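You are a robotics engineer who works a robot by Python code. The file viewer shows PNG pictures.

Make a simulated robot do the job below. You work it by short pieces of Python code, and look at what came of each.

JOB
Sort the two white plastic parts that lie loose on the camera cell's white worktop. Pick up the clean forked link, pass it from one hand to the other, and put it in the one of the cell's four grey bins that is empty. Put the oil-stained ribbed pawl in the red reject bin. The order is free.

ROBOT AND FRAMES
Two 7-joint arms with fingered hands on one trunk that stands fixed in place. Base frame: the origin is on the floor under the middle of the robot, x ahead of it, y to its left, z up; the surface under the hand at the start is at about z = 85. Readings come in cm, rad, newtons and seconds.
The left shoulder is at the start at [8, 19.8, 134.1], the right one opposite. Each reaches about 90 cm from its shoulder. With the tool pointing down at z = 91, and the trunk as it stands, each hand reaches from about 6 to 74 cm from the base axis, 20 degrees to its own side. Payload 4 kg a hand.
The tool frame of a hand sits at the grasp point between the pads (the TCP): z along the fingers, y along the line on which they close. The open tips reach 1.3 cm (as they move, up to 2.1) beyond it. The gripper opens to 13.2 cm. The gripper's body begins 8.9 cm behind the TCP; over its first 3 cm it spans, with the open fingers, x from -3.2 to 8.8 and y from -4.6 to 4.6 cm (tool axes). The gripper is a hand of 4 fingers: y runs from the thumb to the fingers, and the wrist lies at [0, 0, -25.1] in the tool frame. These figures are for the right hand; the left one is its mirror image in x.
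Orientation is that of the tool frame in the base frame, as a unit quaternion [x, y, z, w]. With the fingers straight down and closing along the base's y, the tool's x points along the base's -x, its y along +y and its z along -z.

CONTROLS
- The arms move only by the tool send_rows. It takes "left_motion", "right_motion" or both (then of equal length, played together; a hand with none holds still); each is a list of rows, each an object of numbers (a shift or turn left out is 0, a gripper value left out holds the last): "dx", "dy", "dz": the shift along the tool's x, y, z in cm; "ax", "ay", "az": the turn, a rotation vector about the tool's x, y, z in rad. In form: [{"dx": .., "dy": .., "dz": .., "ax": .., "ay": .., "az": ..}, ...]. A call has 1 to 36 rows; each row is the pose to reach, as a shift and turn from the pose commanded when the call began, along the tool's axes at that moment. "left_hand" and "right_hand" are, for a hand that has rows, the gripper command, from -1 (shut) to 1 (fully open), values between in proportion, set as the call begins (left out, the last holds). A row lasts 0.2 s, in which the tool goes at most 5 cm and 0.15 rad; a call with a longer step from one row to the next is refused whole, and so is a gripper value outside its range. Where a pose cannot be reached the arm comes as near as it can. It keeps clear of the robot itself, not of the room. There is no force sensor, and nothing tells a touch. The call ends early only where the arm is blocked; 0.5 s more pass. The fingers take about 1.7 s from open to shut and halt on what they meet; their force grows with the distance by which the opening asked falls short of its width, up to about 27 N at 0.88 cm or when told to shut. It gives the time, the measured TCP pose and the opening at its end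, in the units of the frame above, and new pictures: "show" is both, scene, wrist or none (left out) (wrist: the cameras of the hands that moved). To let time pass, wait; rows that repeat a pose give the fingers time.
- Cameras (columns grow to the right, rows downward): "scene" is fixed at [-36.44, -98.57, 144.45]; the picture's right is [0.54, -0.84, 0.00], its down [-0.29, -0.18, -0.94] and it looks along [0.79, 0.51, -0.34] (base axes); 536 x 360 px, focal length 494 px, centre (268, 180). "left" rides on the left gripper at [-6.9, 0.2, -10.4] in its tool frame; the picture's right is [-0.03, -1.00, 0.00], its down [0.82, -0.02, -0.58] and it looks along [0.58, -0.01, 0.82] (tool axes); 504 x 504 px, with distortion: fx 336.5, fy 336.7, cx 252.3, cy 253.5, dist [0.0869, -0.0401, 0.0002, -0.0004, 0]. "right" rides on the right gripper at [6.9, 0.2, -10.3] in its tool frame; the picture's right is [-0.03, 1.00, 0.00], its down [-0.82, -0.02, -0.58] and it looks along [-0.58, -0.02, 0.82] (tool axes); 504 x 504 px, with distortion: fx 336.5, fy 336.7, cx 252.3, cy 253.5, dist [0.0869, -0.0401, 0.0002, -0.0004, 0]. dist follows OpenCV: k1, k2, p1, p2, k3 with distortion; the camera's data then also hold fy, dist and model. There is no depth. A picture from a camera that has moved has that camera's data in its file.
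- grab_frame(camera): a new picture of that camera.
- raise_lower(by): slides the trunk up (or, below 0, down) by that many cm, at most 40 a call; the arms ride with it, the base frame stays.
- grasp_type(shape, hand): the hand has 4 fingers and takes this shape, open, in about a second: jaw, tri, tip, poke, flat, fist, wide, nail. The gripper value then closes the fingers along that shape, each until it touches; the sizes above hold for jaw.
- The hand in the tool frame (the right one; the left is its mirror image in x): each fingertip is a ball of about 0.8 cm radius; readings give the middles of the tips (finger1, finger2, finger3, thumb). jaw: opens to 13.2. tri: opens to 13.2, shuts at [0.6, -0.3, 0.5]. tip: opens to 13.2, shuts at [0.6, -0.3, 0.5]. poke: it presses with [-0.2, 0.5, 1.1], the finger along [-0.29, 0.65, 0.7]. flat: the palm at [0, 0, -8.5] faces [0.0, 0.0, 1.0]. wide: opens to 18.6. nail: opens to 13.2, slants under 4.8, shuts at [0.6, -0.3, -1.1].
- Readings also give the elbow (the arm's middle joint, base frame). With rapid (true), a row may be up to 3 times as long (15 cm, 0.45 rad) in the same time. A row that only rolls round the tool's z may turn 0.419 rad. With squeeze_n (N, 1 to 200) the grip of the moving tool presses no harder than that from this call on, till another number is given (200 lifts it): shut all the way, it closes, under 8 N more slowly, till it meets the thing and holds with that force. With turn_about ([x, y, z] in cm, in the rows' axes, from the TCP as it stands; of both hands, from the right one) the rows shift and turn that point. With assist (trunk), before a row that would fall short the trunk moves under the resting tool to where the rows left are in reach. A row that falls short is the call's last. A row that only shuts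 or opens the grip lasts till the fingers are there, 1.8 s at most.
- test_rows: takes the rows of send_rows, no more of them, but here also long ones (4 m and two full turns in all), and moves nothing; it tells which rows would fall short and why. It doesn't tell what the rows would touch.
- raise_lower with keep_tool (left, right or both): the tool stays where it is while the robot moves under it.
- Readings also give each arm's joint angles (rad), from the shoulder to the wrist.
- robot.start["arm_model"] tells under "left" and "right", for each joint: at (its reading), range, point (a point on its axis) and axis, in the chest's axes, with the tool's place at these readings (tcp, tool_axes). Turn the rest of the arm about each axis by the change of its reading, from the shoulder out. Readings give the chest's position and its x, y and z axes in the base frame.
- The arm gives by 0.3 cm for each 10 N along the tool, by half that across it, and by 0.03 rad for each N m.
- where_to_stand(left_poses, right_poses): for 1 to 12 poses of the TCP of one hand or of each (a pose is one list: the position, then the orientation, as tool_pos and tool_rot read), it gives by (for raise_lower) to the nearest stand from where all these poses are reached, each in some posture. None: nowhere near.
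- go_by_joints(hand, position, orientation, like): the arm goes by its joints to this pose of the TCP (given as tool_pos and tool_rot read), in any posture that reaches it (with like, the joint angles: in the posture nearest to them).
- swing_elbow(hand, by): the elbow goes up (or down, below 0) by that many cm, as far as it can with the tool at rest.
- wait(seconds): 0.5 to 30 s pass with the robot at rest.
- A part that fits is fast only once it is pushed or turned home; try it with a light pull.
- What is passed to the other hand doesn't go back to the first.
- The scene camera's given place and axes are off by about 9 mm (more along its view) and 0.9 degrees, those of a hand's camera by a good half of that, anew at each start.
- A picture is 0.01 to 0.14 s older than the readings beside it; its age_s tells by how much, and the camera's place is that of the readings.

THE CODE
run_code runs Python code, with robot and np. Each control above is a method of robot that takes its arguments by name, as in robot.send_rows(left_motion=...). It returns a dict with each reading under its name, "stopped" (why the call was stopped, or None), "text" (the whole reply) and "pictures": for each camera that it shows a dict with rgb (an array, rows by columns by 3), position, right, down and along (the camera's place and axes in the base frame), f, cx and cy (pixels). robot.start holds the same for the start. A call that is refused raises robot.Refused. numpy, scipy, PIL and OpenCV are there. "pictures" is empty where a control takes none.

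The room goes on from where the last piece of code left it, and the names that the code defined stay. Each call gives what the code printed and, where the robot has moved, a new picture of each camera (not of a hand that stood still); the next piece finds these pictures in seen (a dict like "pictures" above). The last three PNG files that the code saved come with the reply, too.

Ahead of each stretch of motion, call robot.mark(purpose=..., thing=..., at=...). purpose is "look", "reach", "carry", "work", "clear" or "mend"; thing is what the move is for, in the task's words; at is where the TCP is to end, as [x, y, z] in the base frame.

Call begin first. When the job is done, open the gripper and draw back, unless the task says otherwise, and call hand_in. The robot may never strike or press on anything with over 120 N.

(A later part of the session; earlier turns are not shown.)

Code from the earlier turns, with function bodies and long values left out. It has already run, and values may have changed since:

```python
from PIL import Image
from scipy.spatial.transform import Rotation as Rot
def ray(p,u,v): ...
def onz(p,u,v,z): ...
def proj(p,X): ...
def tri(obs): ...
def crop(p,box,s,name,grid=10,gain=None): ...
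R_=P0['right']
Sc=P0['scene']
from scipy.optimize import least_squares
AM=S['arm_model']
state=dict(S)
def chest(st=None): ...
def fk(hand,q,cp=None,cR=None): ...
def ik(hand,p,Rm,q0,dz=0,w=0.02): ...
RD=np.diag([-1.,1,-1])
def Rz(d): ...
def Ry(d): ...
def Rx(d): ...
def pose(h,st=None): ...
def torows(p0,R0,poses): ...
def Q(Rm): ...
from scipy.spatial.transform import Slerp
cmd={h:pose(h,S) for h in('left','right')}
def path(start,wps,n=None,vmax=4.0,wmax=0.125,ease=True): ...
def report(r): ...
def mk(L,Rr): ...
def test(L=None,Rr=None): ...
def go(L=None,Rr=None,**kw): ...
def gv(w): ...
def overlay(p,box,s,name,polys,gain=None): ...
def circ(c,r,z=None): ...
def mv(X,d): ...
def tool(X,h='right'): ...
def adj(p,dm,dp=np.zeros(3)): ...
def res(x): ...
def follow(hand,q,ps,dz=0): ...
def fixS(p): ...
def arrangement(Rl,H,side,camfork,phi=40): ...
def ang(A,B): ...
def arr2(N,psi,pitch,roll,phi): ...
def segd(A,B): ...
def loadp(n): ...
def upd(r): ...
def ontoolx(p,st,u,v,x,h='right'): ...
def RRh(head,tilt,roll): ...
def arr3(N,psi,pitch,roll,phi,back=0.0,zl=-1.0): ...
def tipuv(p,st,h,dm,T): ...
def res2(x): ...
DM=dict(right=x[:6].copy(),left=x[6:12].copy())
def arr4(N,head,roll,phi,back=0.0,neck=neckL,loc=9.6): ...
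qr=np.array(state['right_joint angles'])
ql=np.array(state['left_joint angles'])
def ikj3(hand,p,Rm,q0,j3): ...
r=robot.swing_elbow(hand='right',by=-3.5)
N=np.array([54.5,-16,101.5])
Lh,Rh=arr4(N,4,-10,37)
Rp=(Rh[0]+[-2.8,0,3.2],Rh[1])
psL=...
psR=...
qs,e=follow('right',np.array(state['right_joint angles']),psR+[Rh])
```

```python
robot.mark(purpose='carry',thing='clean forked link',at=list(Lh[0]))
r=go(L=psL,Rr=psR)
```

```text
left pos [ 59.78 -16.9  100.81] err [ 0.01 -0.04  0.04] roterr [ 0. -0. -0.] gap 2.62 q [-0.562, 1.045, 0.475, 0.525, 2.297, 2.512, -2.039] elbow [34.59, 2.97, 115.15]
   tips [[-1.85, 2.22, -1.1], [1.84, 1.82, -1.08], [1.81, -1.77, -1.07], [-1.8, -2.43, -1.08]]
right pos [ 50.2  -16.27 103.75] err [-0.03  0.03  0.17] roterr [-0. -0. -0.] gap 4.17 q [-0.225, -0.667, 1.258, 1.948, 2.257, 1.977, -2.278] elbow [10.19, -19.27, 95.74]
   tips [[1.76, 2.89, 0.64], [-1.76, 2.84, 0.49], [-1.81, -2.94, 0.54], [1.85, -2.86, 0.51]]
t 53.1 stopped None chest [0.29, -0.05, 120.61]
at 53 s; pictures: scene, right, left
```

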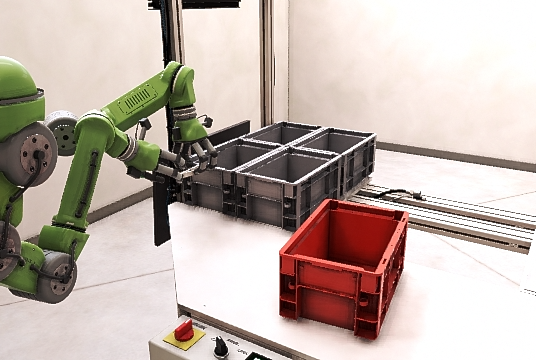

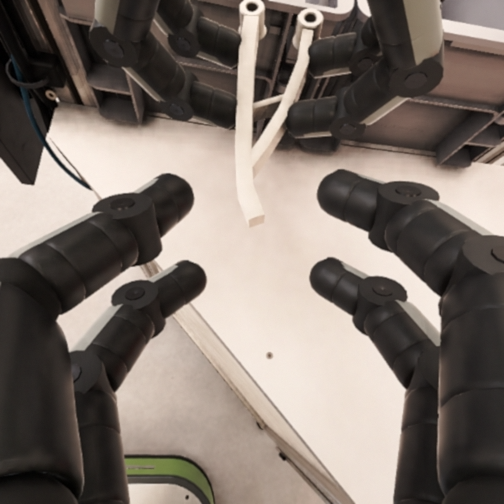

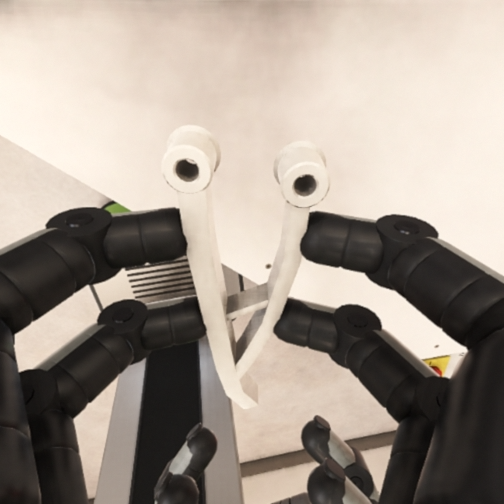

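```python
R14=seen['right'];L11=seen['left'];st11=dict(state)
crop(R14,(200,0,340,240),5,'a.png')
crop(L11,(140,270,380,504),5,'b.png')
```

```text
at 53 s; pictures: a.png, b.png
```

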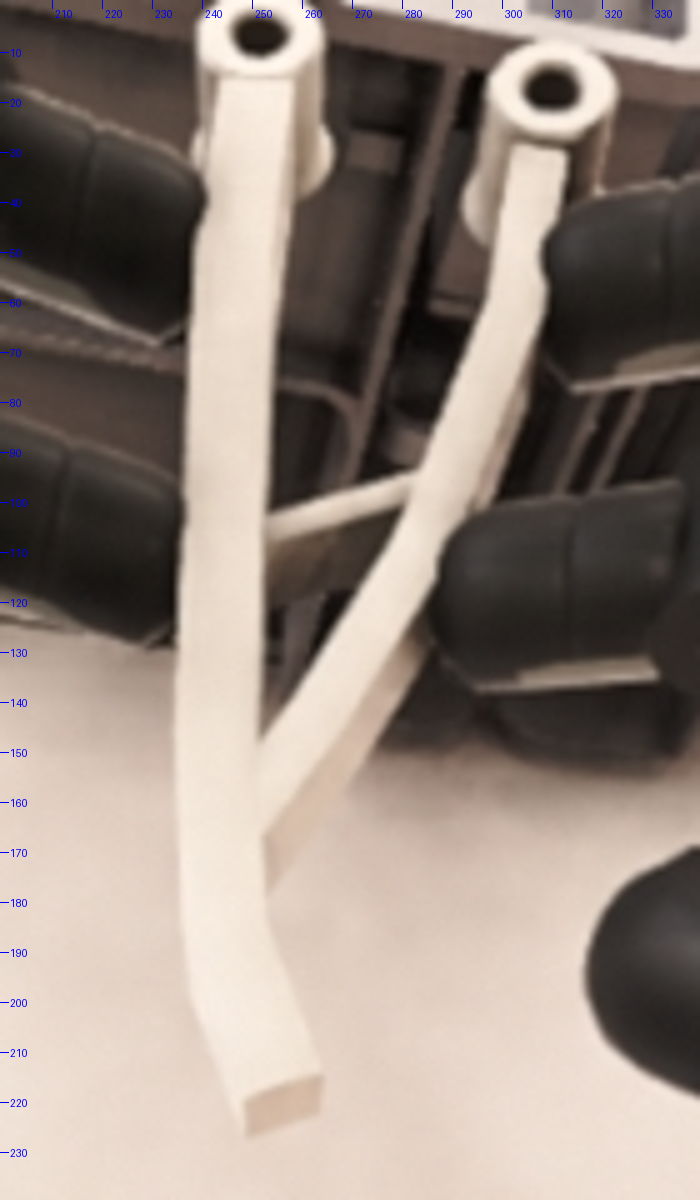

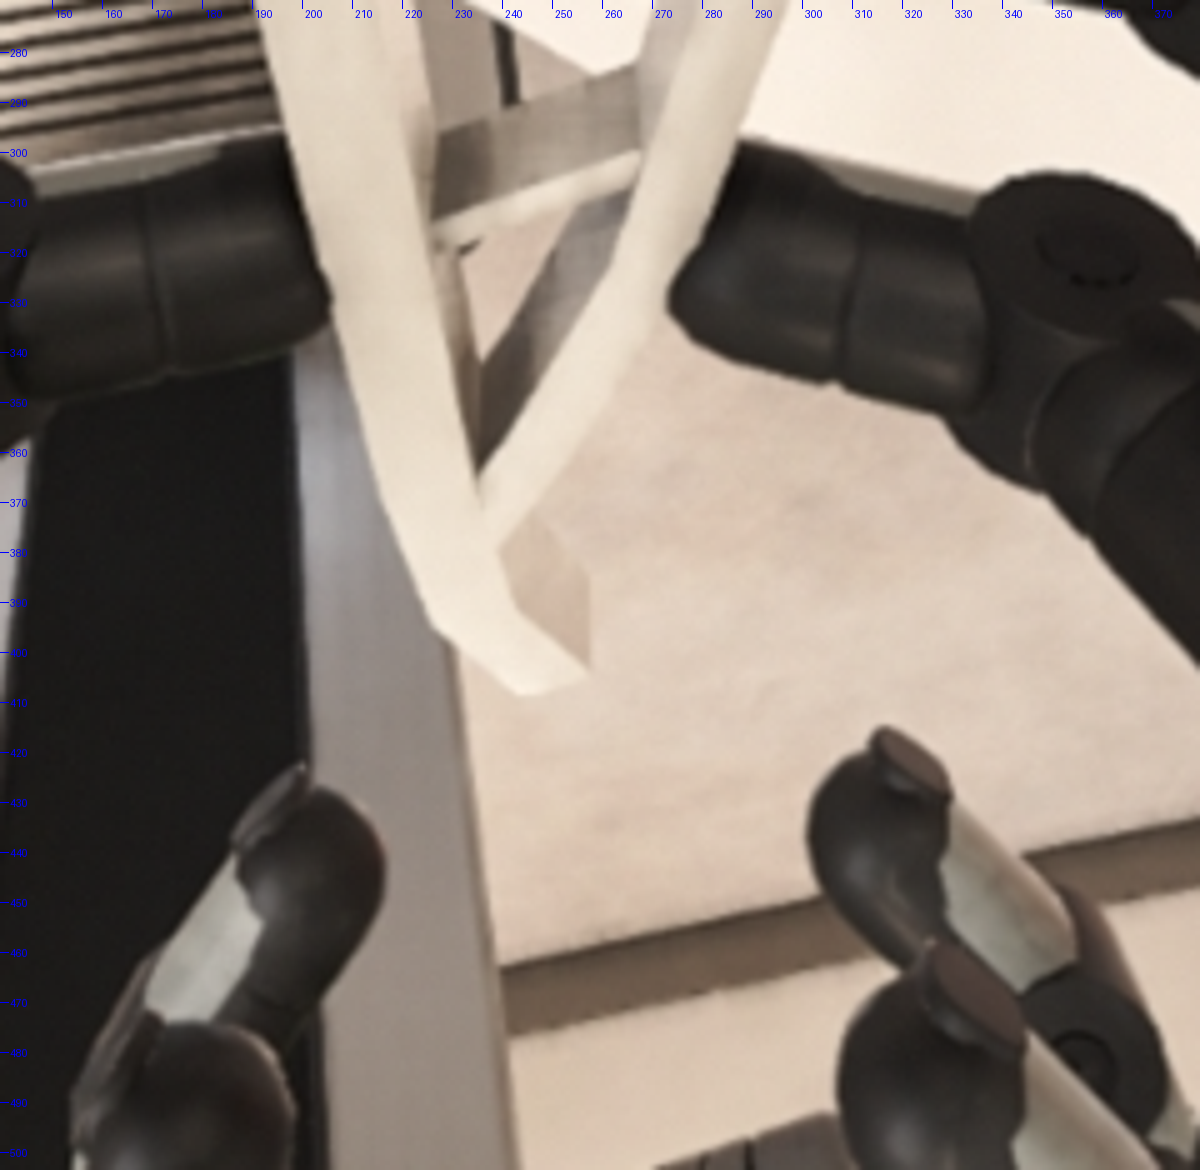

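```python
cor=dict(e2=((251.5,6),(186.5,169)),e1=((310,17.3),(304.5,184)),apex=((251.7,147.5),(235,365)),neck=((252,167),(239,379.5)),
 tr=((264.3,214.3),(257.7,404)),tl=((248.2,219.5),(244.5,408.5)),trb=((263.5,222),(257.7,386)),lk=((237.7,199),(226,394.5)),ribl=((252.5,104.5),(226,317)),ribr=((283,95.5),(267.5,302)))
pR,RR_=pose('right',st11);pL,RL_=pose('left',st11)
tipsR=np.array([[-1.8,-3.05,0.4],[-1.8,3.05,0.4],[1.8,-3.05,0.4],[1.8,3.05,0.4]])@RR_.T+pR
Ar=adj(R14,DM['right'])
print(proj(adj(L11,DM['left']),tipsR))
tuv=np.array([(203,441),(314,435),(182,490),(323,484)])
def res3(x):
    Al=adj(L11,DM['left']+np.r_[0,0,0,x[3:6]],x[:3]);X=x[6:].reshape(-1,3);out=[x[:3]/0.25,x[3:6]/0.006]
    for (a,b),P in zip(cor.values(),X): out+= [(proj(Ar,P)[0]-a)/1,(proj(Al,P)[0]-b)/1]
    out.append((proj(Al,tipsR)-tuv).ravel()/4)
    out.append([(np.linalg.norm(X[0]-X[1])-3.08)/0.04])
    return np.concatenate(out)
X0=np.array([tri([(Ar,*a),(adj(L11,DM['left']),*b)])[0] for a,b in cor.values()])
s=least_squares(res3,np.r_[np.zeros(6),X0.ravel()]);print(s.cost,s.x[:3],s.x[3:6].round(4).tolist())
X=dict(zip(cor,s.x[6:].reshape(-1,3)));Rn=Rz(4)@Rx(-10)
for (k,P),P0 in zip(X.items(),X0): print(k,'neckframe',(P-N)@Rn,(P0-N)@Rn)
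print('right TCP err',pR-cmd['right'][0])
```

```text
[[197.87 441.94]
 [318.9  433.53]
 [175.4  490.86]
 [329.51 481.69]]
11.974275551873223 [-0.05  0.08 -0.13] [-0.0028, 0.0014, -0.0045]
e2 neckframe [ 9.16 -0.34  0.77] [ 9.2  -0.37  0.73]
e1 neckframe [ 8.33 -3.32  0.73] [ 8.35 -3.37  0.72]
apex neckframe [ 0.94 -0.21  0.72] [ 0.93 -0.24  0.73]
neck neckframe [-0.04 -0.21  0.7 ] [-0.05 -0.23  0.72]
tr neckframe [-2.23 -0.7   0.5 ] [-2.25 -0.72  0.52]
tl neckframe [-2.47 -0.03  0.52] [-2.48 -0.05  0.54]
trb neckframe [-2.22 -0.7  -0.38] [-2.23 -0.72 -0.37]
lk neckframe [-1.43  0.53  0.43] [-1.43  0.51  0.44]
ribl neckframe [ 3.43 -0.29  0.51] [ 3.42 -0.32  0.51]
ribr neckframe [ 3.92 -1.82  0.46] [ 3.92 -1.85  0.47]
right TCP err [-0.03  0.03  0.17]
at 53 s; pictures: none, as the robot has not moved
```

```python
tg=Rh[0]+Rn@np.array([-0.4,0.17,0.05])-np.array([-0.03,0.03,0.12])
ps=path(cmd['right'],[(tg,Rh[1])],vmax=1.6);print(len(ps))
t=test(Rr=ps)
if t.startswith('every'):
    robot.mark(purpose='reach',thing='clean forked link',at=list(tg))
    r=go(Rr=ps,right_hand=gv(2.8))
L12=robot.grab_frame(camera='left')['pictures']['left'];R15=robot.grab_frame(camera='right')['pictures']['right']
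crop(R15,(150,0,370,320),4,'a.png')
crop(L12,(140,270,380,504),5,'b.png')
```

```text
4
every row is in reach
right fingertips at the last pose, as now bent (base frame): [[54.3, -18.7, 102.0], [52.1, -19.3, 99.2], [51.8, -13.6, 98.2], [53.9, -13.0, 101.1]]
left pos [ 59.81 -16.86 100.81] err [0.04 0.   0.04] roterr [ 0. -0. -0.] gap 2.62 q [-0.56, 1.044, 0.476, 0.525, 2.297, 2.512, -2.04] elbow [34.59, 2.97, 115.15]
   tips [[-1.85, 2.22, -1.1], [1.84, 1.82, -1.08], [1.81, -1.77, -1.07], [-1.8, -2.43, -1.08]]
right pos [ 52.68 -16.01 100.22] err [ 0.03  0.17 -0.06] roterr [ 0. -0. -0.] gap 2.72 q [-0.206, -0.597, 1.136, 1.902, 2.342, 1.84, -2.196] elbow [10.2, -19.32, 94.06]
   tips [[1.8, 2.19, 0.5], [-1.8, 2.17, 0.57], [-1.83, -2.19, 0.5], [1.92, -2.27, 0.51]]
t 54.2 stopped None chest [0.33, -0.1, 120.58]
at 54 s; pictures: scene, right, a.png, b.png
```

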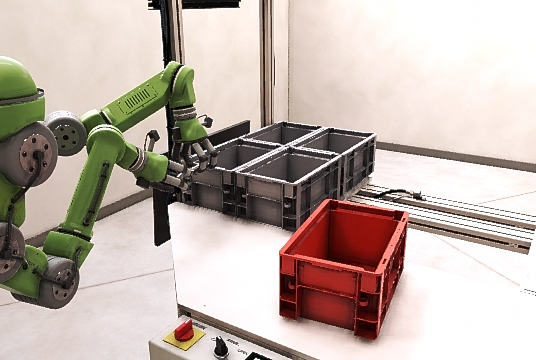

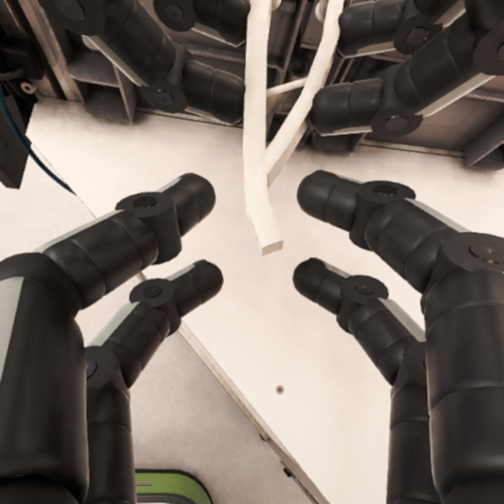

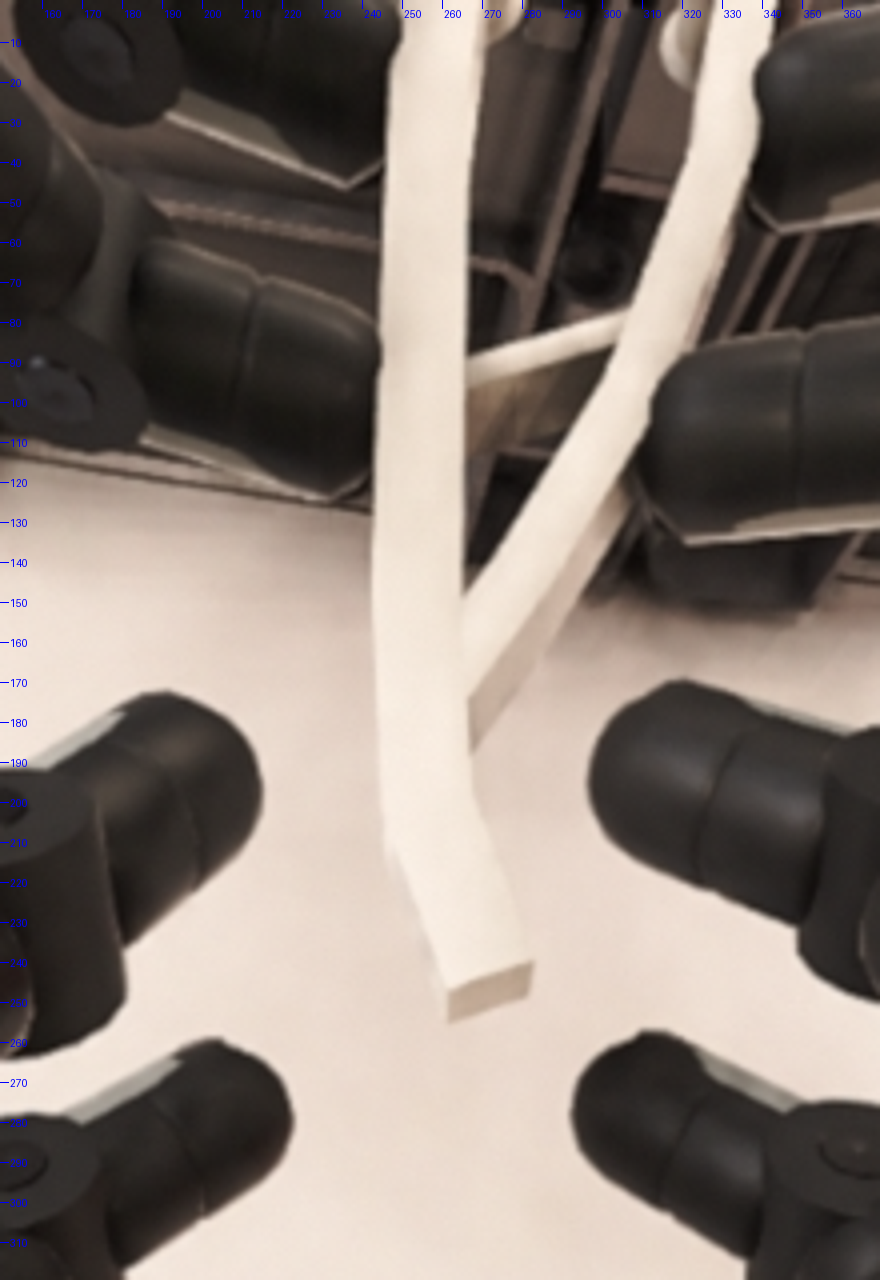

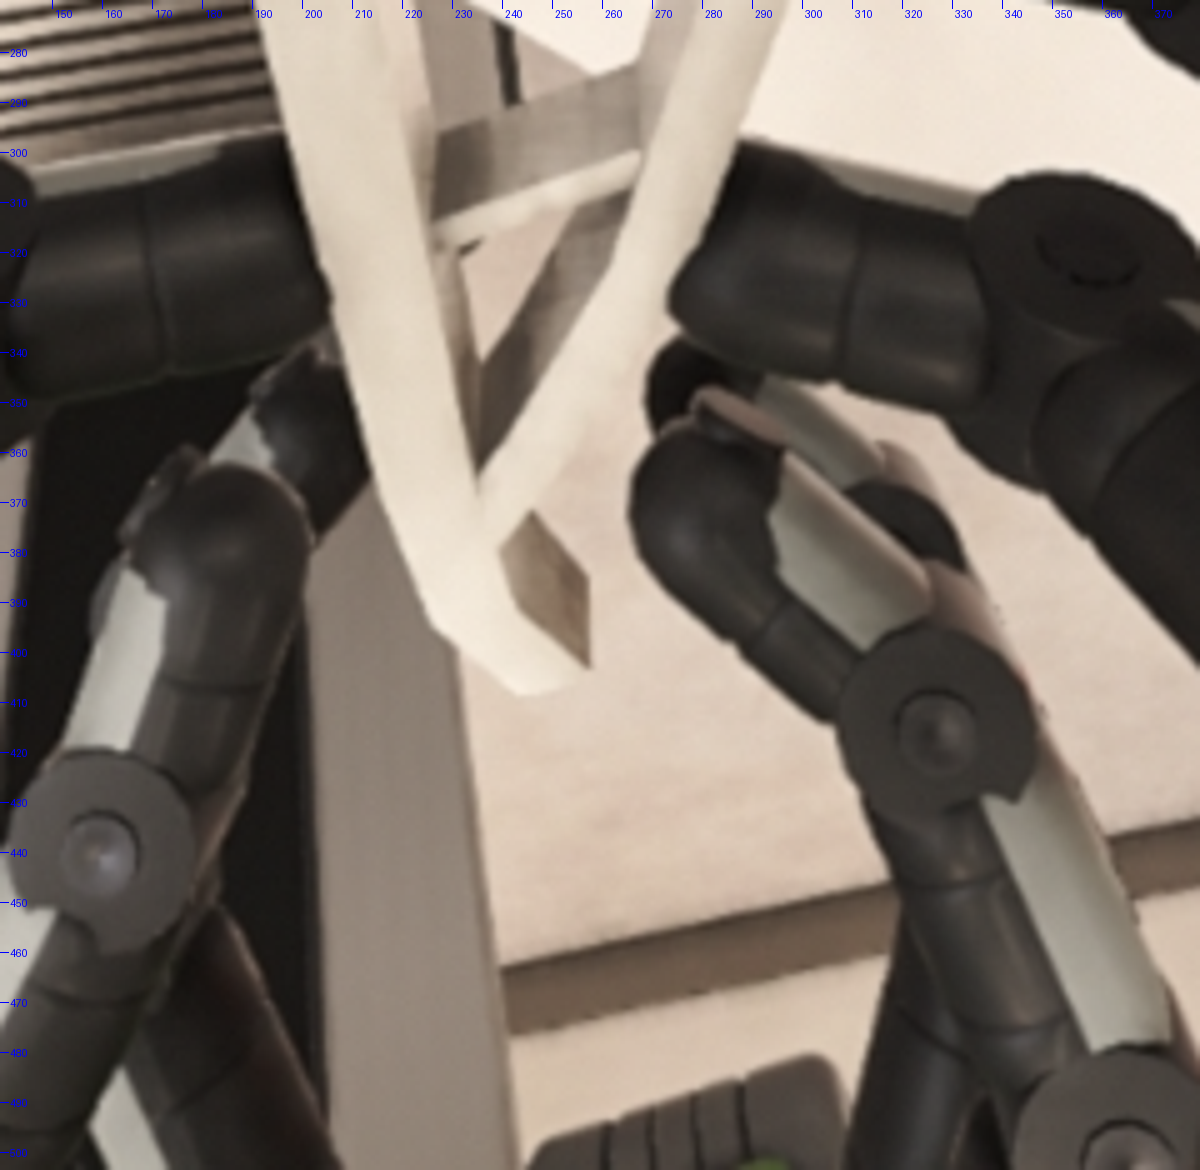

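```python
robot.mark(purpose='reach',thing='clean forked link',at=list(cmd['right'][0]))
r=go(Rr=[cmd['right']],right_hand=-1,squeeze_n=18)
L13=robot.grab_frame(camera='left')['pictures']['left'];R16=robot.grab_frame(camera='right')['pictures']['right']
crop(R16,(150,0,370,320),4,'a.png')
crop(L13,(140,270,380,504),5,'b.png')
```

```text
left pos [ 59.8  -16.85 100.81] err [0.03 0.01 0.04] roterr [ 0. -0. -0.] gap 2.63 q [-0.56, 1.044, 0.476, 0.525, 2.297, 2.512, -2.04] elbow [34.59, 2.97, 115.15]
   tips [[-1.85, 2.22, -1.1], [1.82, 1.93, -1.09], [1.81, -1.77, -1.07], [-1.8, -2.43, -1.08]]
right pos [ 52.67 -16.03 100.23] err [ 0.02  0.15 -0.05] roterr [ 0. -0. -0.] gap 0.17 q [-0.206, -0.597, 1.136, 1.904, 2.342, 1.84, -2.196] elbow [10.2, -19.32, 94.06]
   tips [[1.79, 0.95, 0.55], [-1.81, 0.64, 0.4], [-1.86, -0.51, 0.42], [1.84, -0.89, 0.46]]
t 55.7 stopped None chest [0.32, -0.1, 120.58]
at 56 s; pictures: scene, right, a.png, b.png
```

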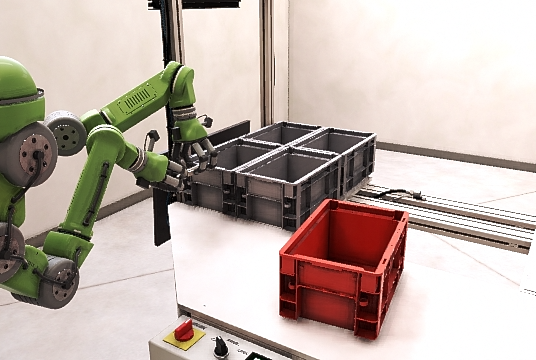

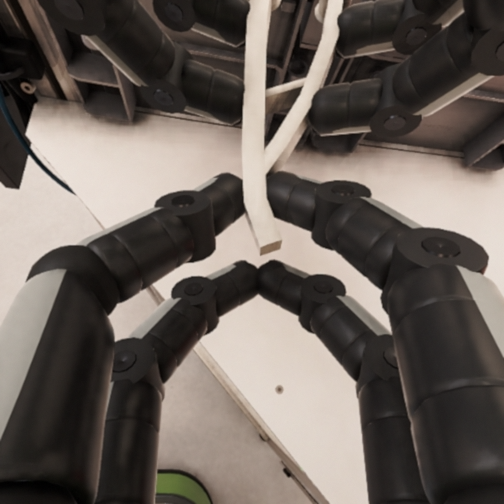

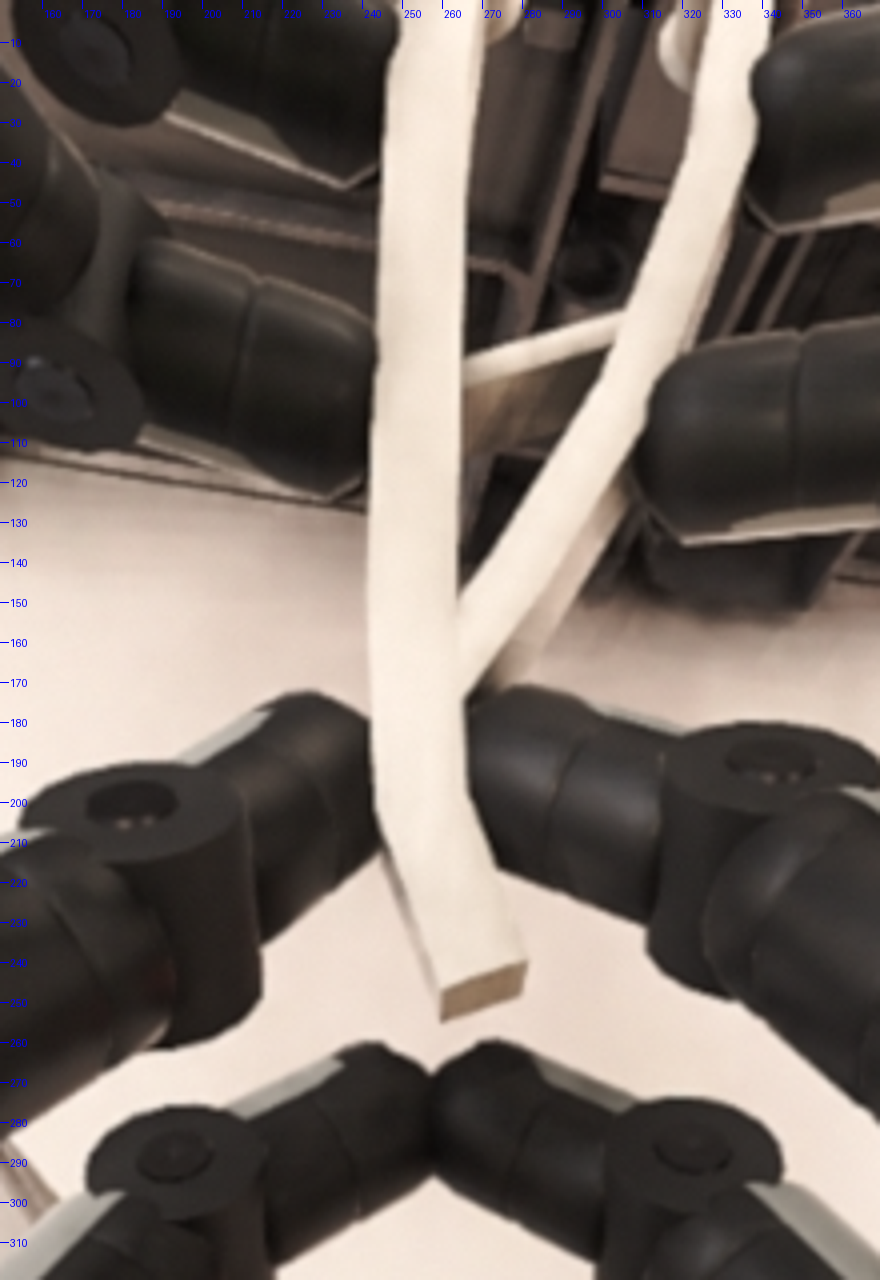

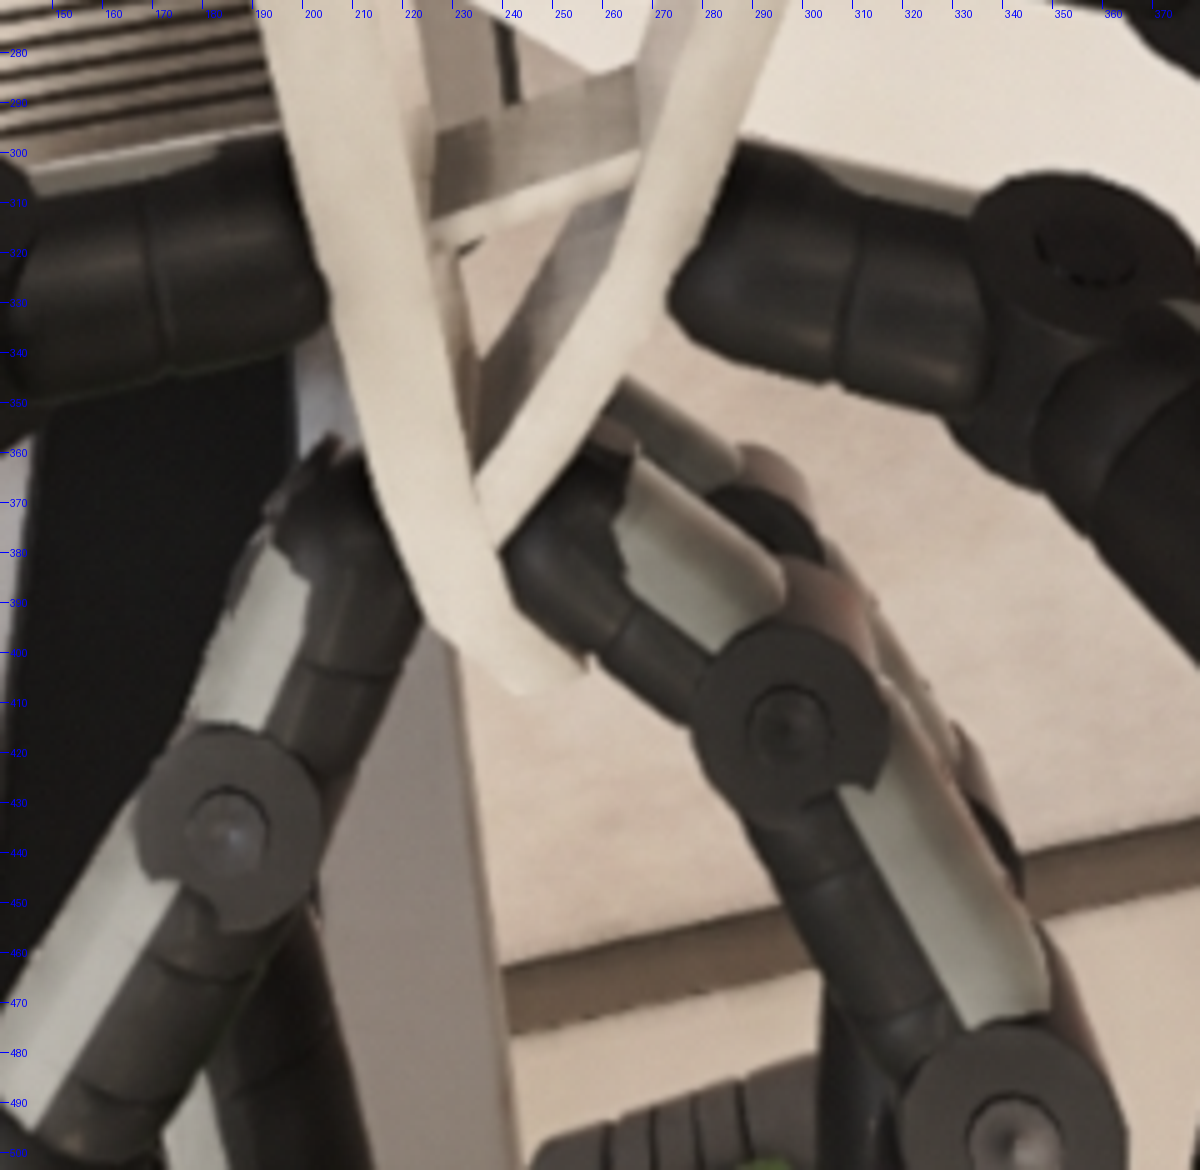

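```python
robot.mark(purpose='clear',thing='clean forked link',at=list(cmd['left'][0]))
r=go(L=[cmd['left']],left_hand=0.0)
R17=robot.grab_frame(camera='right')['pictures']['right']
Image.fromarray(R17['rgb']).save('a.png')
```

```text
left pos [ 59.81 -16.85 100.81] err [0.04 0.01 0.04] roterr [ 0. -0. -0.] gap 6.57 q [-0.56, 1.044, 0.476, 0.525, 2.297, 2.512, -2.04] elbow [34.57, 3.19, 114.99]
   tips [[-1.78, 4.02, 0.17], [1.76, 4.1, 0.15], [1.79, -4.04, 0.1], [-1.8, -4.06, 0.08]]
right pos [ 52.66 -16.01 100.23] err [ 0.01  0.17 -0.05] roterr [ 0. -0. -0.] gap 0.12 q [-0.206, -0.597, 1.136, 1.904, 2.342, 1.84, -2.197] elbow [10.2, -19.32, 94.06]
   tips [[1.79, 0.95, 0.55], [-1.77, 0.42, 0.37], [-1.81, -0.53, 0.35], [1.84, -0.89, 0.46]]
t 57.5 stopped None chest [0.32, -0.1, 120.58]
at 58 s; pictures: scene, left, a.png
```

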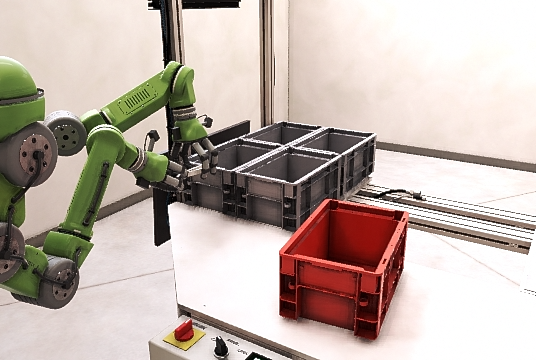

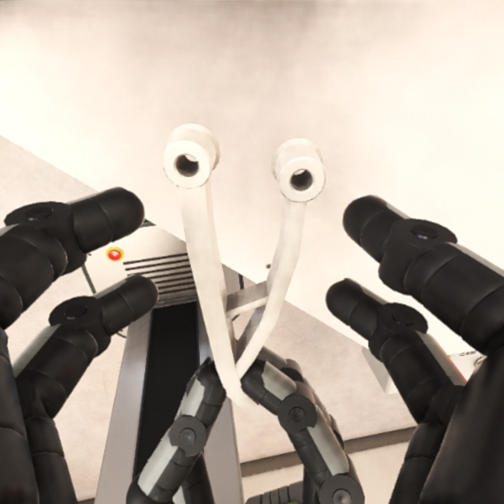

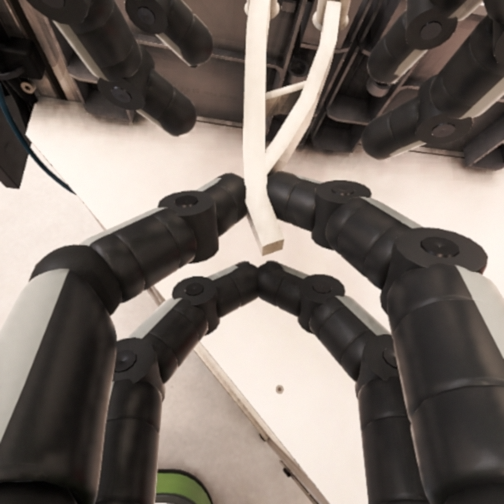

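```python
c0,RL0=cmd['left']
park=(np.array([46,13,106.]),Ry(-10)@Rx(-5)@Rz(-5)@RD)
psL=path(cmd['left'],[(c0-RL0[:,2]*5.5+[-0.2,0,0],RL0),(np.array([56.3,-7.5,107.8]),Ry(-2)@RL0),(np.array([50,3,107.5]),Ry(-7)@Rx(-7)@Rz(-5)@RD),park],vmax=3.5)
print(len(psL),[p for p,_ in psL])
qs,e=follow('left',np.array(state['left_joint angles']),psL);print(e,qs[::3])
t=test(L=psL)
if t.startswith('every'):
    robot.mark(purpose='clear',thing='clean forked link',at=list(park[0]))
    r=go(L=psL)
R18=robot.grab_frame(camera='right')['pictures']['right']
Image.fromarray(R18['rgb']).save('a.png')
```

```text
12 [array([ 59.74, -16.77, 102.63]), array([ 59.59, -16.21, 105.6 ]), array([ 59.02, -14.46, 106.9 ]), array([ 57.62, -10.67, 107.6 ]), array([ 56.04,  -6.96, 107.8 ]), array([ 54.22,  -3.84, 107.76]), array([ 52.2 ,  -0.78, 107.66]), array([ 50.33,   2.34, 107.53]), array([ 48.81,   5.59, 107.28]), array([ 47.43,   8.91, 106.78]), array([ 46.45,  11.63, 106.27]), array([ 46.,  13., 106.])]
10.356707708348594 [[-0.56  1.13  0.43  0.48  2.3   2.51 -2.04]
 [-0.49  0.89  1.    0.25  2.11  2.74 -2.29]
 [-0.38  0.47  1.66  0.06  1.96  2.86 -2.52]
 [-0.23  0.43  1.66  0.03  1.93  2.86 -2.7 ]]
left hand would fall short: row 7, 8, 9, 10, 11, 12 (row 7: joint 3, 6 at its end (1 is at the shoulder); short by 2.0 cm and 0.017 rad; the last pose is in reach with the trunk moved by 15.0 cm; with assist the robot looks for a place from which the rows are in reach)
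left fingertips at the last pose, as now bent (base frame): [[48.1, 16.9, 105.8], [44.6, 17.2, 105.1], [43.7, 9.1, 105.7], [47.3, 8.8, 106.3]]
at 58 s; pictures: scene, a.png
```

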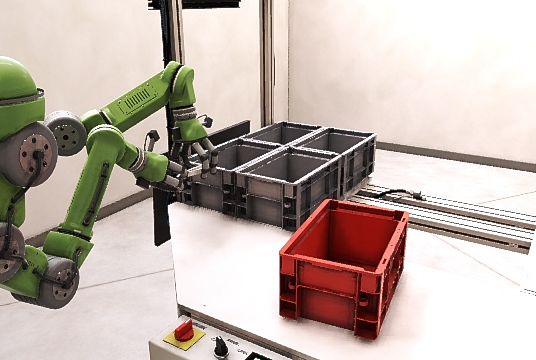

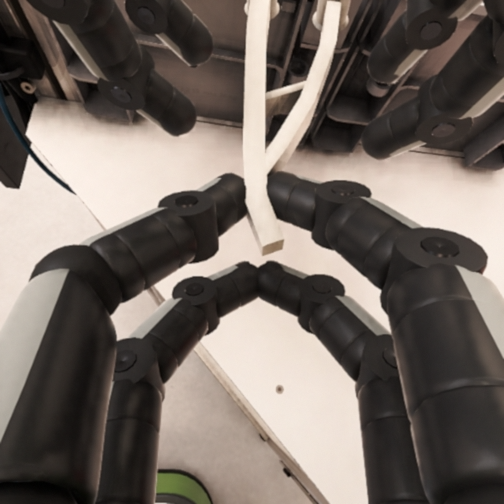

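```python
print('panel',tri([(adj(R14,DM['right']),33,184),(fixS(Sc),157,245.5)]))
park=(np.array([53,6,106.]),Ry(-24)@Rx(-6)@Rz(-5)@RD)
psL=path(cmd['left'],[(c0-RL0[:,2]*5.5+[-0.2,0,0],RL0),(np.array([57.3,-7.5,107.3]),Ry(-5)@RL0),(np.array([54.5,0,107.]),Ry(-15)@Rx(-8)@Rz(-5)@RD),park],vmax=3.5)
print(len(psL),[p for p,_ in psL])
qs,e=follow('left',np.array(state['left_joint angles']),psL);print(e,qs[::2],qs[-1])
t=test(L=psL)
if t.startswith('every'):
    robot.mark(purpose='clear',thing='clean forked link',at=list(park[0]))
    r=go(L=psL)
R18=robot.grab_frame(camera='right')['pictures']['right']
Image.fromarray(R18['rgb']).save('a.png')
```

```text
panel (array([69.42, 10.74, 66.97]), [0.04, 0.04])
10 [array([ 59.74, -16.79, 102.55]), array([ 59.6 , -16.29, 105.46]), array([ 59.22, -14.82, 106.61]), array([ 58.34, -11.29, 107.12]), array([ 57.3,  -7.5, 107.3]), array([ 56.12,  -4.31, 107.24]), array([ 54.87,  -1.14, 107.07]), array([ 53.91,   2.08, 106.77]), array([ 53.28,   4.69, 106.28]), array([ 53.,   6., 106.])]
2.1049903570813858e-05 [[-0.56  1.13  0.43  0.48  2.3   2.51 -2.04]
 [-0.54  1.08  0.63  0.39  2.2   2.63 -2.15]
 [-0.45  0.71  1.2   0.29  2.07  2.76 -2.36]
 [-0.4   0.3   1.6   0.4   1.99  2.76 -2.45]
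 [-0.33 -0.04  1.66  0.83  1.87  2.82 -2.62]] [-0.31 -0.11  1.65  0.93  1.88  2.8  -2.62]
every row is in reach
left fingertips at the last pose, as now bent (base frame): [[55.1, 9.9, 106.3], [51.8, 10.2, 104.8], [50.8, 2.1, 105.3], [54.1, 1.8, 106.8]]
left pos [ 52.93   6.15 105.84] err [-0.07  0.15 -0.16] roterr [-0.   -0.01 -0.  ] gap 6.57 q [-0.305, -0.141, 1.672, 0.951, 1.883, 2.798, -2.627] elbow [21.94, 15.57, 106.85]
   tips [[-1.78, 4.02, 0.17], [1.76, 4.1, 0.15], [1.79, -4.04, 0.1], [-1.8, -4.06, 0.08]]
right pos [ 52.66 -15.97 100.24] err [ 0.01  0.21 -0.04] roterr [-0. -0. -0.] gap 0.14 q [-0.204, -0.604, 1.15, 1.892, 2.347, 1.838, -2.196] elbow [10.2, -19.32, 94.06]
   tips [[1.79, 0.95, 0.55], [-1.77, 0.42, 0.37], [-1.81, -0.53, 0.35], [1.84, -0.89, 0.46]]
t 60.0 stopped None chest [0.15, -0.07, 120.5]
at 60 s; pictures: scene, left, a.png
```

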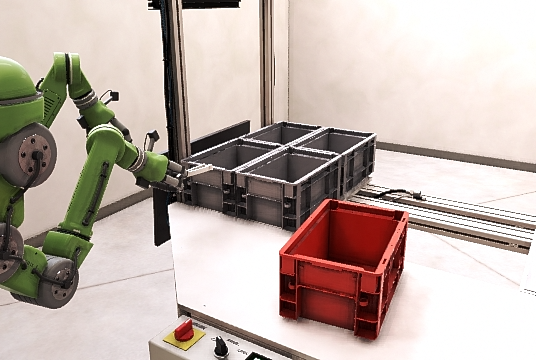

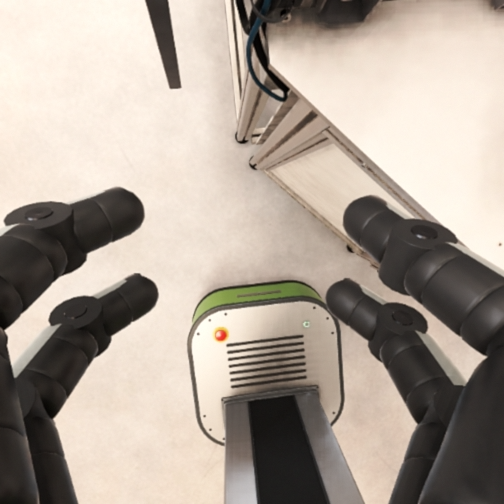

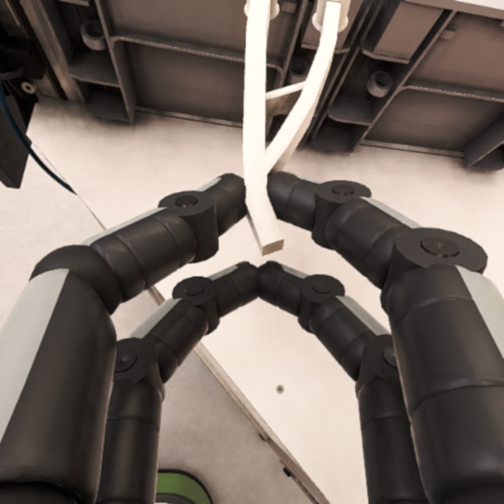

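```python
c0,RR0=cmd['right']
def RB(head,tilt,roll=0): return Rz(head)@Rx(roll)@Ry(-tilt)@Rz(180)@RD
print(ang(RB(4,53,-10),RR0))
ob=(np.array([81.6,-11.9,105.]),RB(3,28))
psR=path(cmd['right'],[(np.array([54.5,-15.6,106.]),RB(4,51,-8)),(np.array([64,-13.8,108.5]),RB(4,45,-5)),(np.array([75,-12.3,108.]),RB(3,35,-1)),ob],vmax=3.2,wmax=0.09)
print(len(psR))
qs,e=follow('right',np.array(state['right_joint angles']),psR+[(ob[0]+[0,0,-d],ob[1]) for d in(5,10,15)]);print(e)
for q in qs[::2]: P=fk('right',q)[2];print(q,P[3],P[5])
t=test(Rr=psR+[(ob[0]+[0,0,-d],ob[1]) for d in(4,8,12,15)])
if t.startswith('every'):
    robot.mark(purpose='carry',thing='clean forked link',at=[81.6,-11.9,90.5])
    r=go(Rr=psR)
```

```text
1.8049532810573116e-16
12
2.006954547260977e-05
[-0.19 -0.57  1.21  1.84  2.34  1.9  -2.24] [ 11.52 -18.98  95.08] [ 32.75 -14.94 116.93]
[-0.18 -0.42  1.38  1.6   2.26  2.1  -2.34] [ 16.62 -18.1   98.65] [ 35.77 -14.64 122.42]
[-0.16 -0.07  1.35  1.25  2.26  2.15 -2.34] [ 23.47 -17.08 102.61] [ 43.52 -13.73 125.64]
[-0.15  0.3   1.18  0.94  2.31  2.12 -2.29] [ 29.47 -16.43 106.67] [ 51.94 -13.04 127.35]
[-0.13  0.71  0.89  0.67  2.4   2.03 -2.2 ] [ 35.02 -16.08 111.85] [ 60.56 -12.69 128.58]
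[-0.12  1.14  0.46  0.42  2.53  1.83 -2.09] [ 39.34 -15.93 117.58] [ 68.15 -12.51 127.66]
[-0.11  1.17  0.31  0.42  2.6   1.68 -2.02] [ 39.93 -15.96 115.96] [ 69.81 -12.51 122.19]
[-0.12  1.08  0.2   0.45  2.69  1.47 -1.93] [ 39.31 -16.03 111.1 ] [ 69.81 -12.51 112.19]
every row is in reach
right fingertips at the last pose, as now bent (base frame): [[83.5, -12.7, 90.6], [80.2, -12.5, 89.0], [80.1, -11.5, 89.1], [83.4, -10.9, 90.6]]
left pos [ 52.91   6.18 105.8 ] err [-0.09  0.18 -0.2 ] roterr [-0. -0. -0.] gap 6.57 q [-0.307, -0.152, 1.684, 0.949, 1.876, 2.801, -2.63] elbow [21.69, 15.5, 106.84]
   tips [[-1.78, 4.02, 0.17], [1.76, 4.1, 0.15], [1.79, -4.04, 0.1], [-1.8, -4.06, 0.08]]
right pos [ 81.59 -11.77 105.3 ] err [-0.01  0.13  0.3 ] roterr [-0. -0. -0.] gap 0.14 q [-0.122, 1.211, 0.414, 0.346, 2.552, 1.782, -2.058] elbow [39.88, -15.83, 119.32]
   tips [[1.79, 0.95, 0.55], [-1.77, 0.42, 0.37], [-1.81, -0.53, 0.35], [1.78, -0.75, 0.51]]
t 62.9 stopped None chest [0.42, 0.04, 120.62]
at 63 s; pictures: scene, right
```

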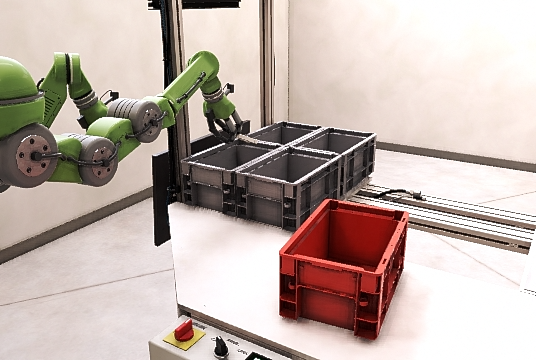

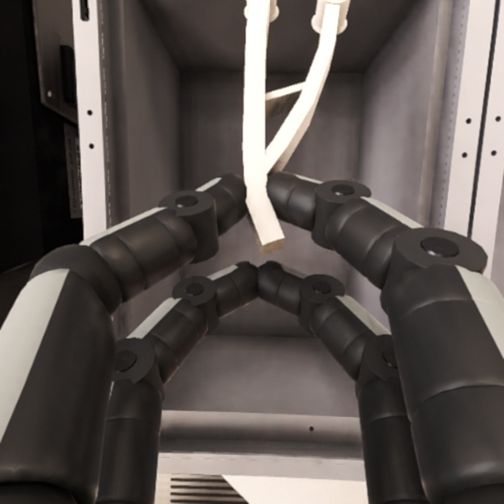

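```python
R19=seen['right'];A=adj(R19,DM['right'])
crop(R19,(60,0,504,504),3,'a.png',grid=20,gain=(0,150))
for n,(u,v,z) in dict(farL=(180,68,85.4),farR=(363,73,85.4),near=(260,337,85.4),ledge=(260,412,98.3),rimIn=(260,454,99.8),rimOut=(260,476,99.8),rimLin=(100,100,99.8),rimLout=(80,100,99.8),rimRin=(462,100,99.8),rimRout=(484,100,99.8)).items():
    print(n,onz(A,u,v,z))
# the link's pose in the right hand: eyes at a known spacing
for h in(0,):
    pp,Rm=pose('right')
    for nm,(u,v),(u2,v2) in(('now',(257,25),(330,28)),):
        pass
print('floor far corner',tri([(A,180,68),(adj(R_,DM['right']),371,305)]))
```

```text
farL [95.12 -4.45 85.4 ]
farR [ 95.05 -20.62  85.4 ]
near [ 70.44 -12.32  85.4 ]
ledge [ 70.72 -12.18  98.3 ]
rimIn [ 69.21 -12.21  99.8 ]
rimOut [ 67.91 -12.25  99.8 ]
rimLin [88.   -3.68 99.8 ]
rimLout [87.95 -2.71 99.8 ]
rimRin [ 88.38 -21.45  99.8 ]
rimRout [ 88.39 -22.48  99.8 ]
floor far corner (array([94.71, -4.48, 86.32]), [0.18, 0.18])
at 63 s; pictures: a.png
```

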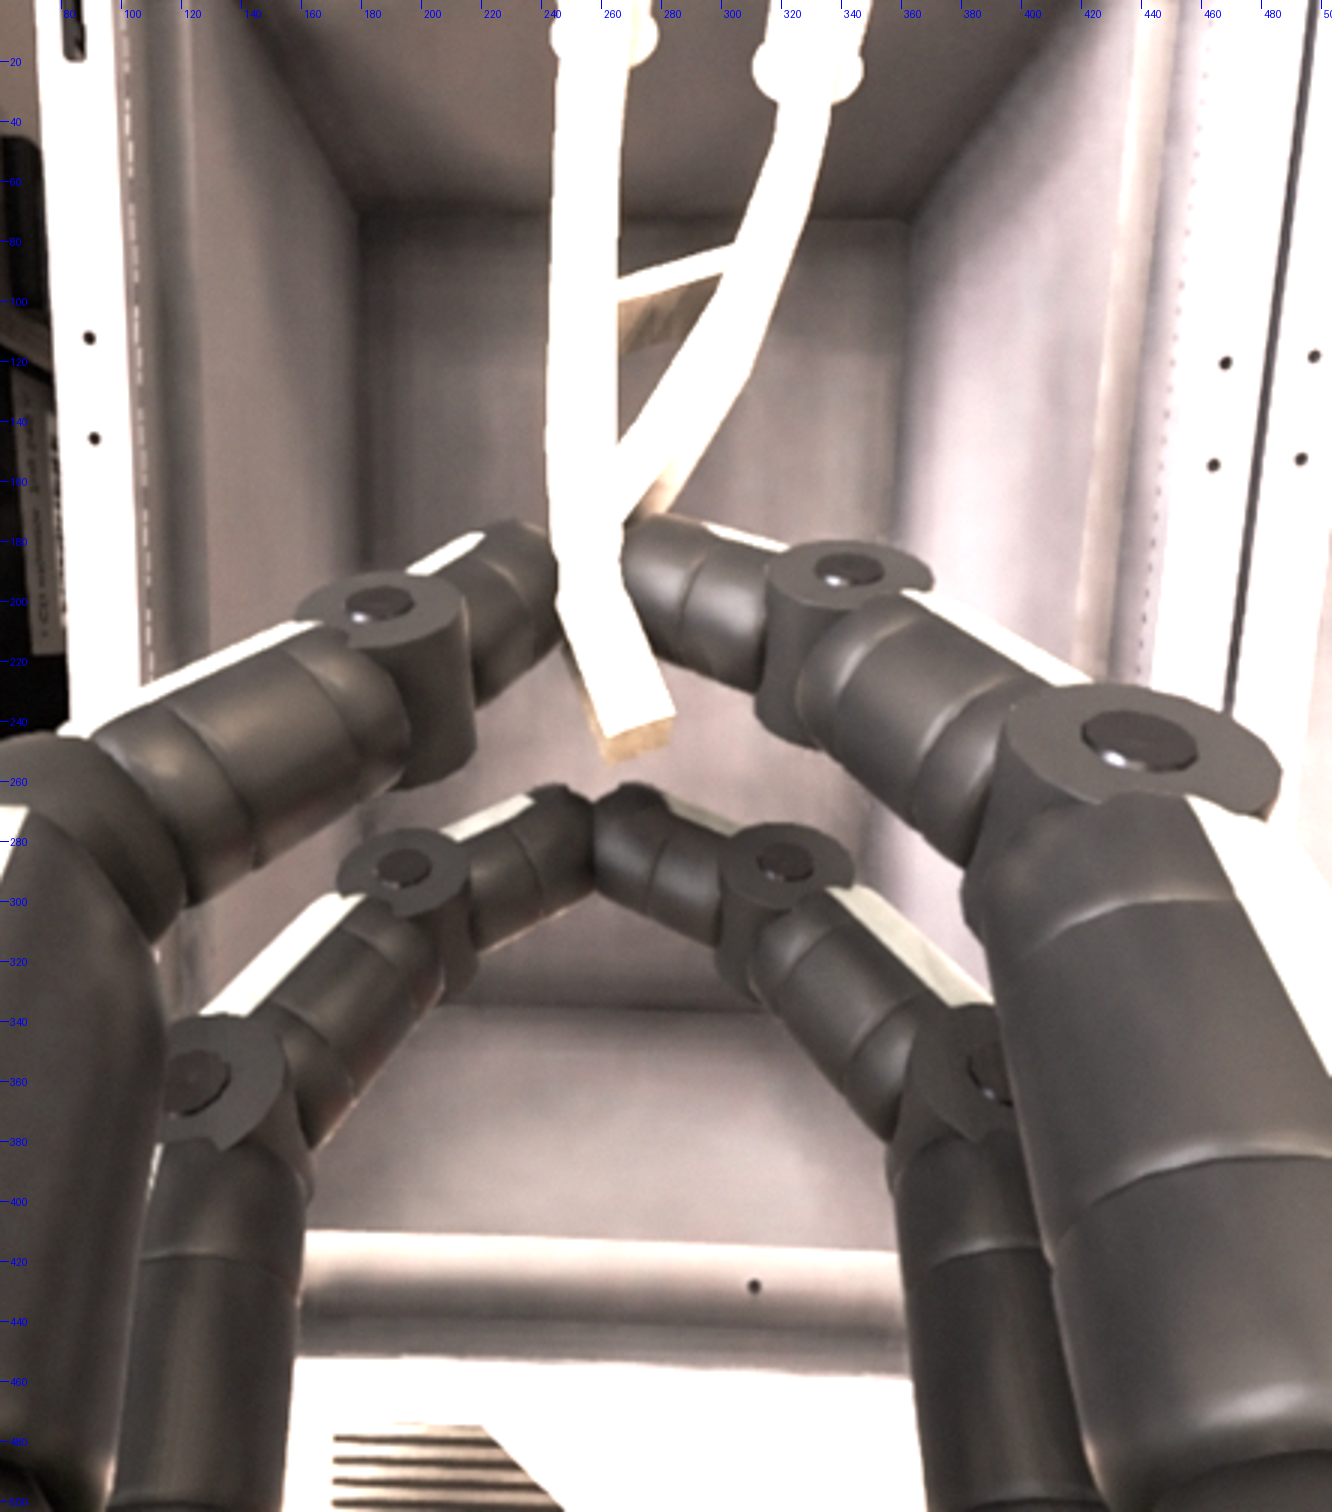

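```python
tg=np.array([81.7,-12.4,90.2])
psR=path(cmd['right'],[(np.array([81.7,-12.4,98.]),ob[1]),(tg+[0,0,1.0],ob[1])],vmax=2.8)+[(tg+[0,0,0.4],ob[1]),(tg,ob[1])]
print([p for p,_ in psR])
t=test(Rr=psR)
if t.startswith('every'):
    robot.mark(purpose='carry',thing='clean forked link',at=list(tg))
    r=go(Rr=psR)
```

```text
[array([ 81.63, -12.03, 103.75]), array([ 81.67, -12.26, 101.24]), array([ 81.7 , -12.4 ,  98.11]), array([ 81.7 , -12.4 ,  94.97]), array([ 81.7 , -12.4 ,  92.46]), array([ 81.7, -12.4,  91.2]), array([ 81.7, -12.4,  90.6]), array([ 81.7, -12.4,  90.2])]
every row is in reach
right fingertips at the last pose, as now bent (base frame): [[83.6, -13.2, 90.8], [80.3, -13.0, 89.2], [80.2, -12.0, 89.3], [83.5, -11.5, 90.8]]
left pos [ 52.92   6.19 105.79] err [-0.08  0.19 -0.21] roterr [-0. -0. -0.] gap 6.57 q [-0.307, -0.152, 1.684, 0.949, 1.876, 2.801, -2.63] elbow [21.69, 15.5, 106.84]
   tips [[-1.78, 4.02, 0.17], [1.76, 4.1, 0.15], [1.79, -4.04, 0.1], [-1.8, -4.06, 0.08]]
right pos [ 81.77 -12.15  90.36] err [0.07 0.25 0.16] roterr [-0. -0. -0.] gap 0.14 q [-0.113, 1.002, 0.3, 0.456, 2.672, 1.501, -1.943] elbow [38.91, -16.11, 110.57]
   tips [[1.79, 0.95, 0.55], [-1.77, 0.42, 0.37], [-1.81, -0.53, 0.35], [1.78, -0.75, 0.51]]
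t 65.0 stopped None chest [0.42, 0.04, 120.62]
at 65 s; pictures: scene, right
```

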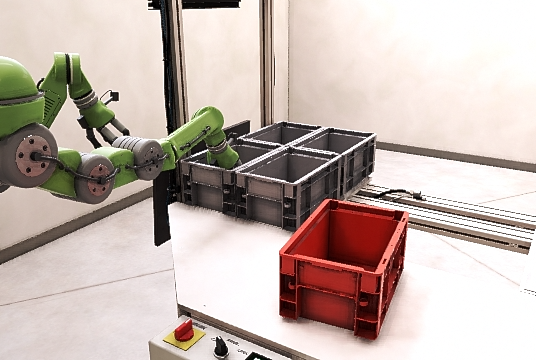

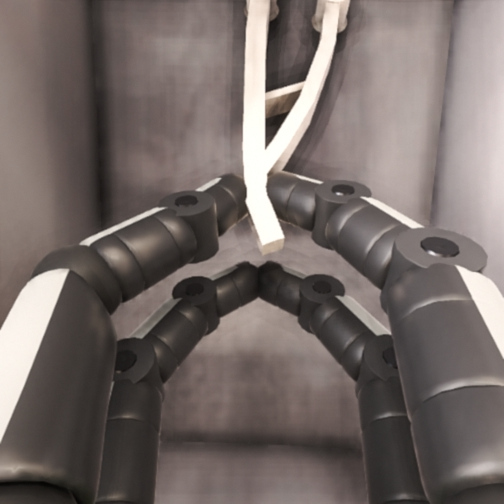

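```python
robot.mark(purpose='clear',thing='clean forked link',at=list(cmd['right'][0]))
r=go(Rr=[cmd['right']],right_hand=gv(4.4))
```

```text
left pos [ 52.92   6.19 105.8 ] err [-0.08  0.19 -0.2 ] roterr [-0. -0. -0.] gap 6.57 q [-0.307, -0.152, 1.684, 0.949, 1.876, 2.801, -2.63] elbow [21.69, 15.5, 106.84]
   tips [[-1.78, 4.02, 0.17], [1.76, 4.1, 0.15], [1.79, -4.04, 0.1], [-1.8, -4.06, 0.08]]
right pos [ 81.74 -12.35  90.41] err [0.04 0.05 0.21] roterr [-0. -0. -0.] gap 4.42 q [-0.112, 0.993, 0.309, 0.461, 2.67, 1.506, -1.944] elbow [38.98, -16.23, 110.33]
   tips [[1.84, 3.02, 0.49], [-1.81, 2.96, 0.52], [-1.82, -3.06, 0.47], [1.76, -3.02, 0.49]]
t 67.1 stopped None chest [0.41, 0.04, 120.62]
at 67 s; pictures: scene, right
```

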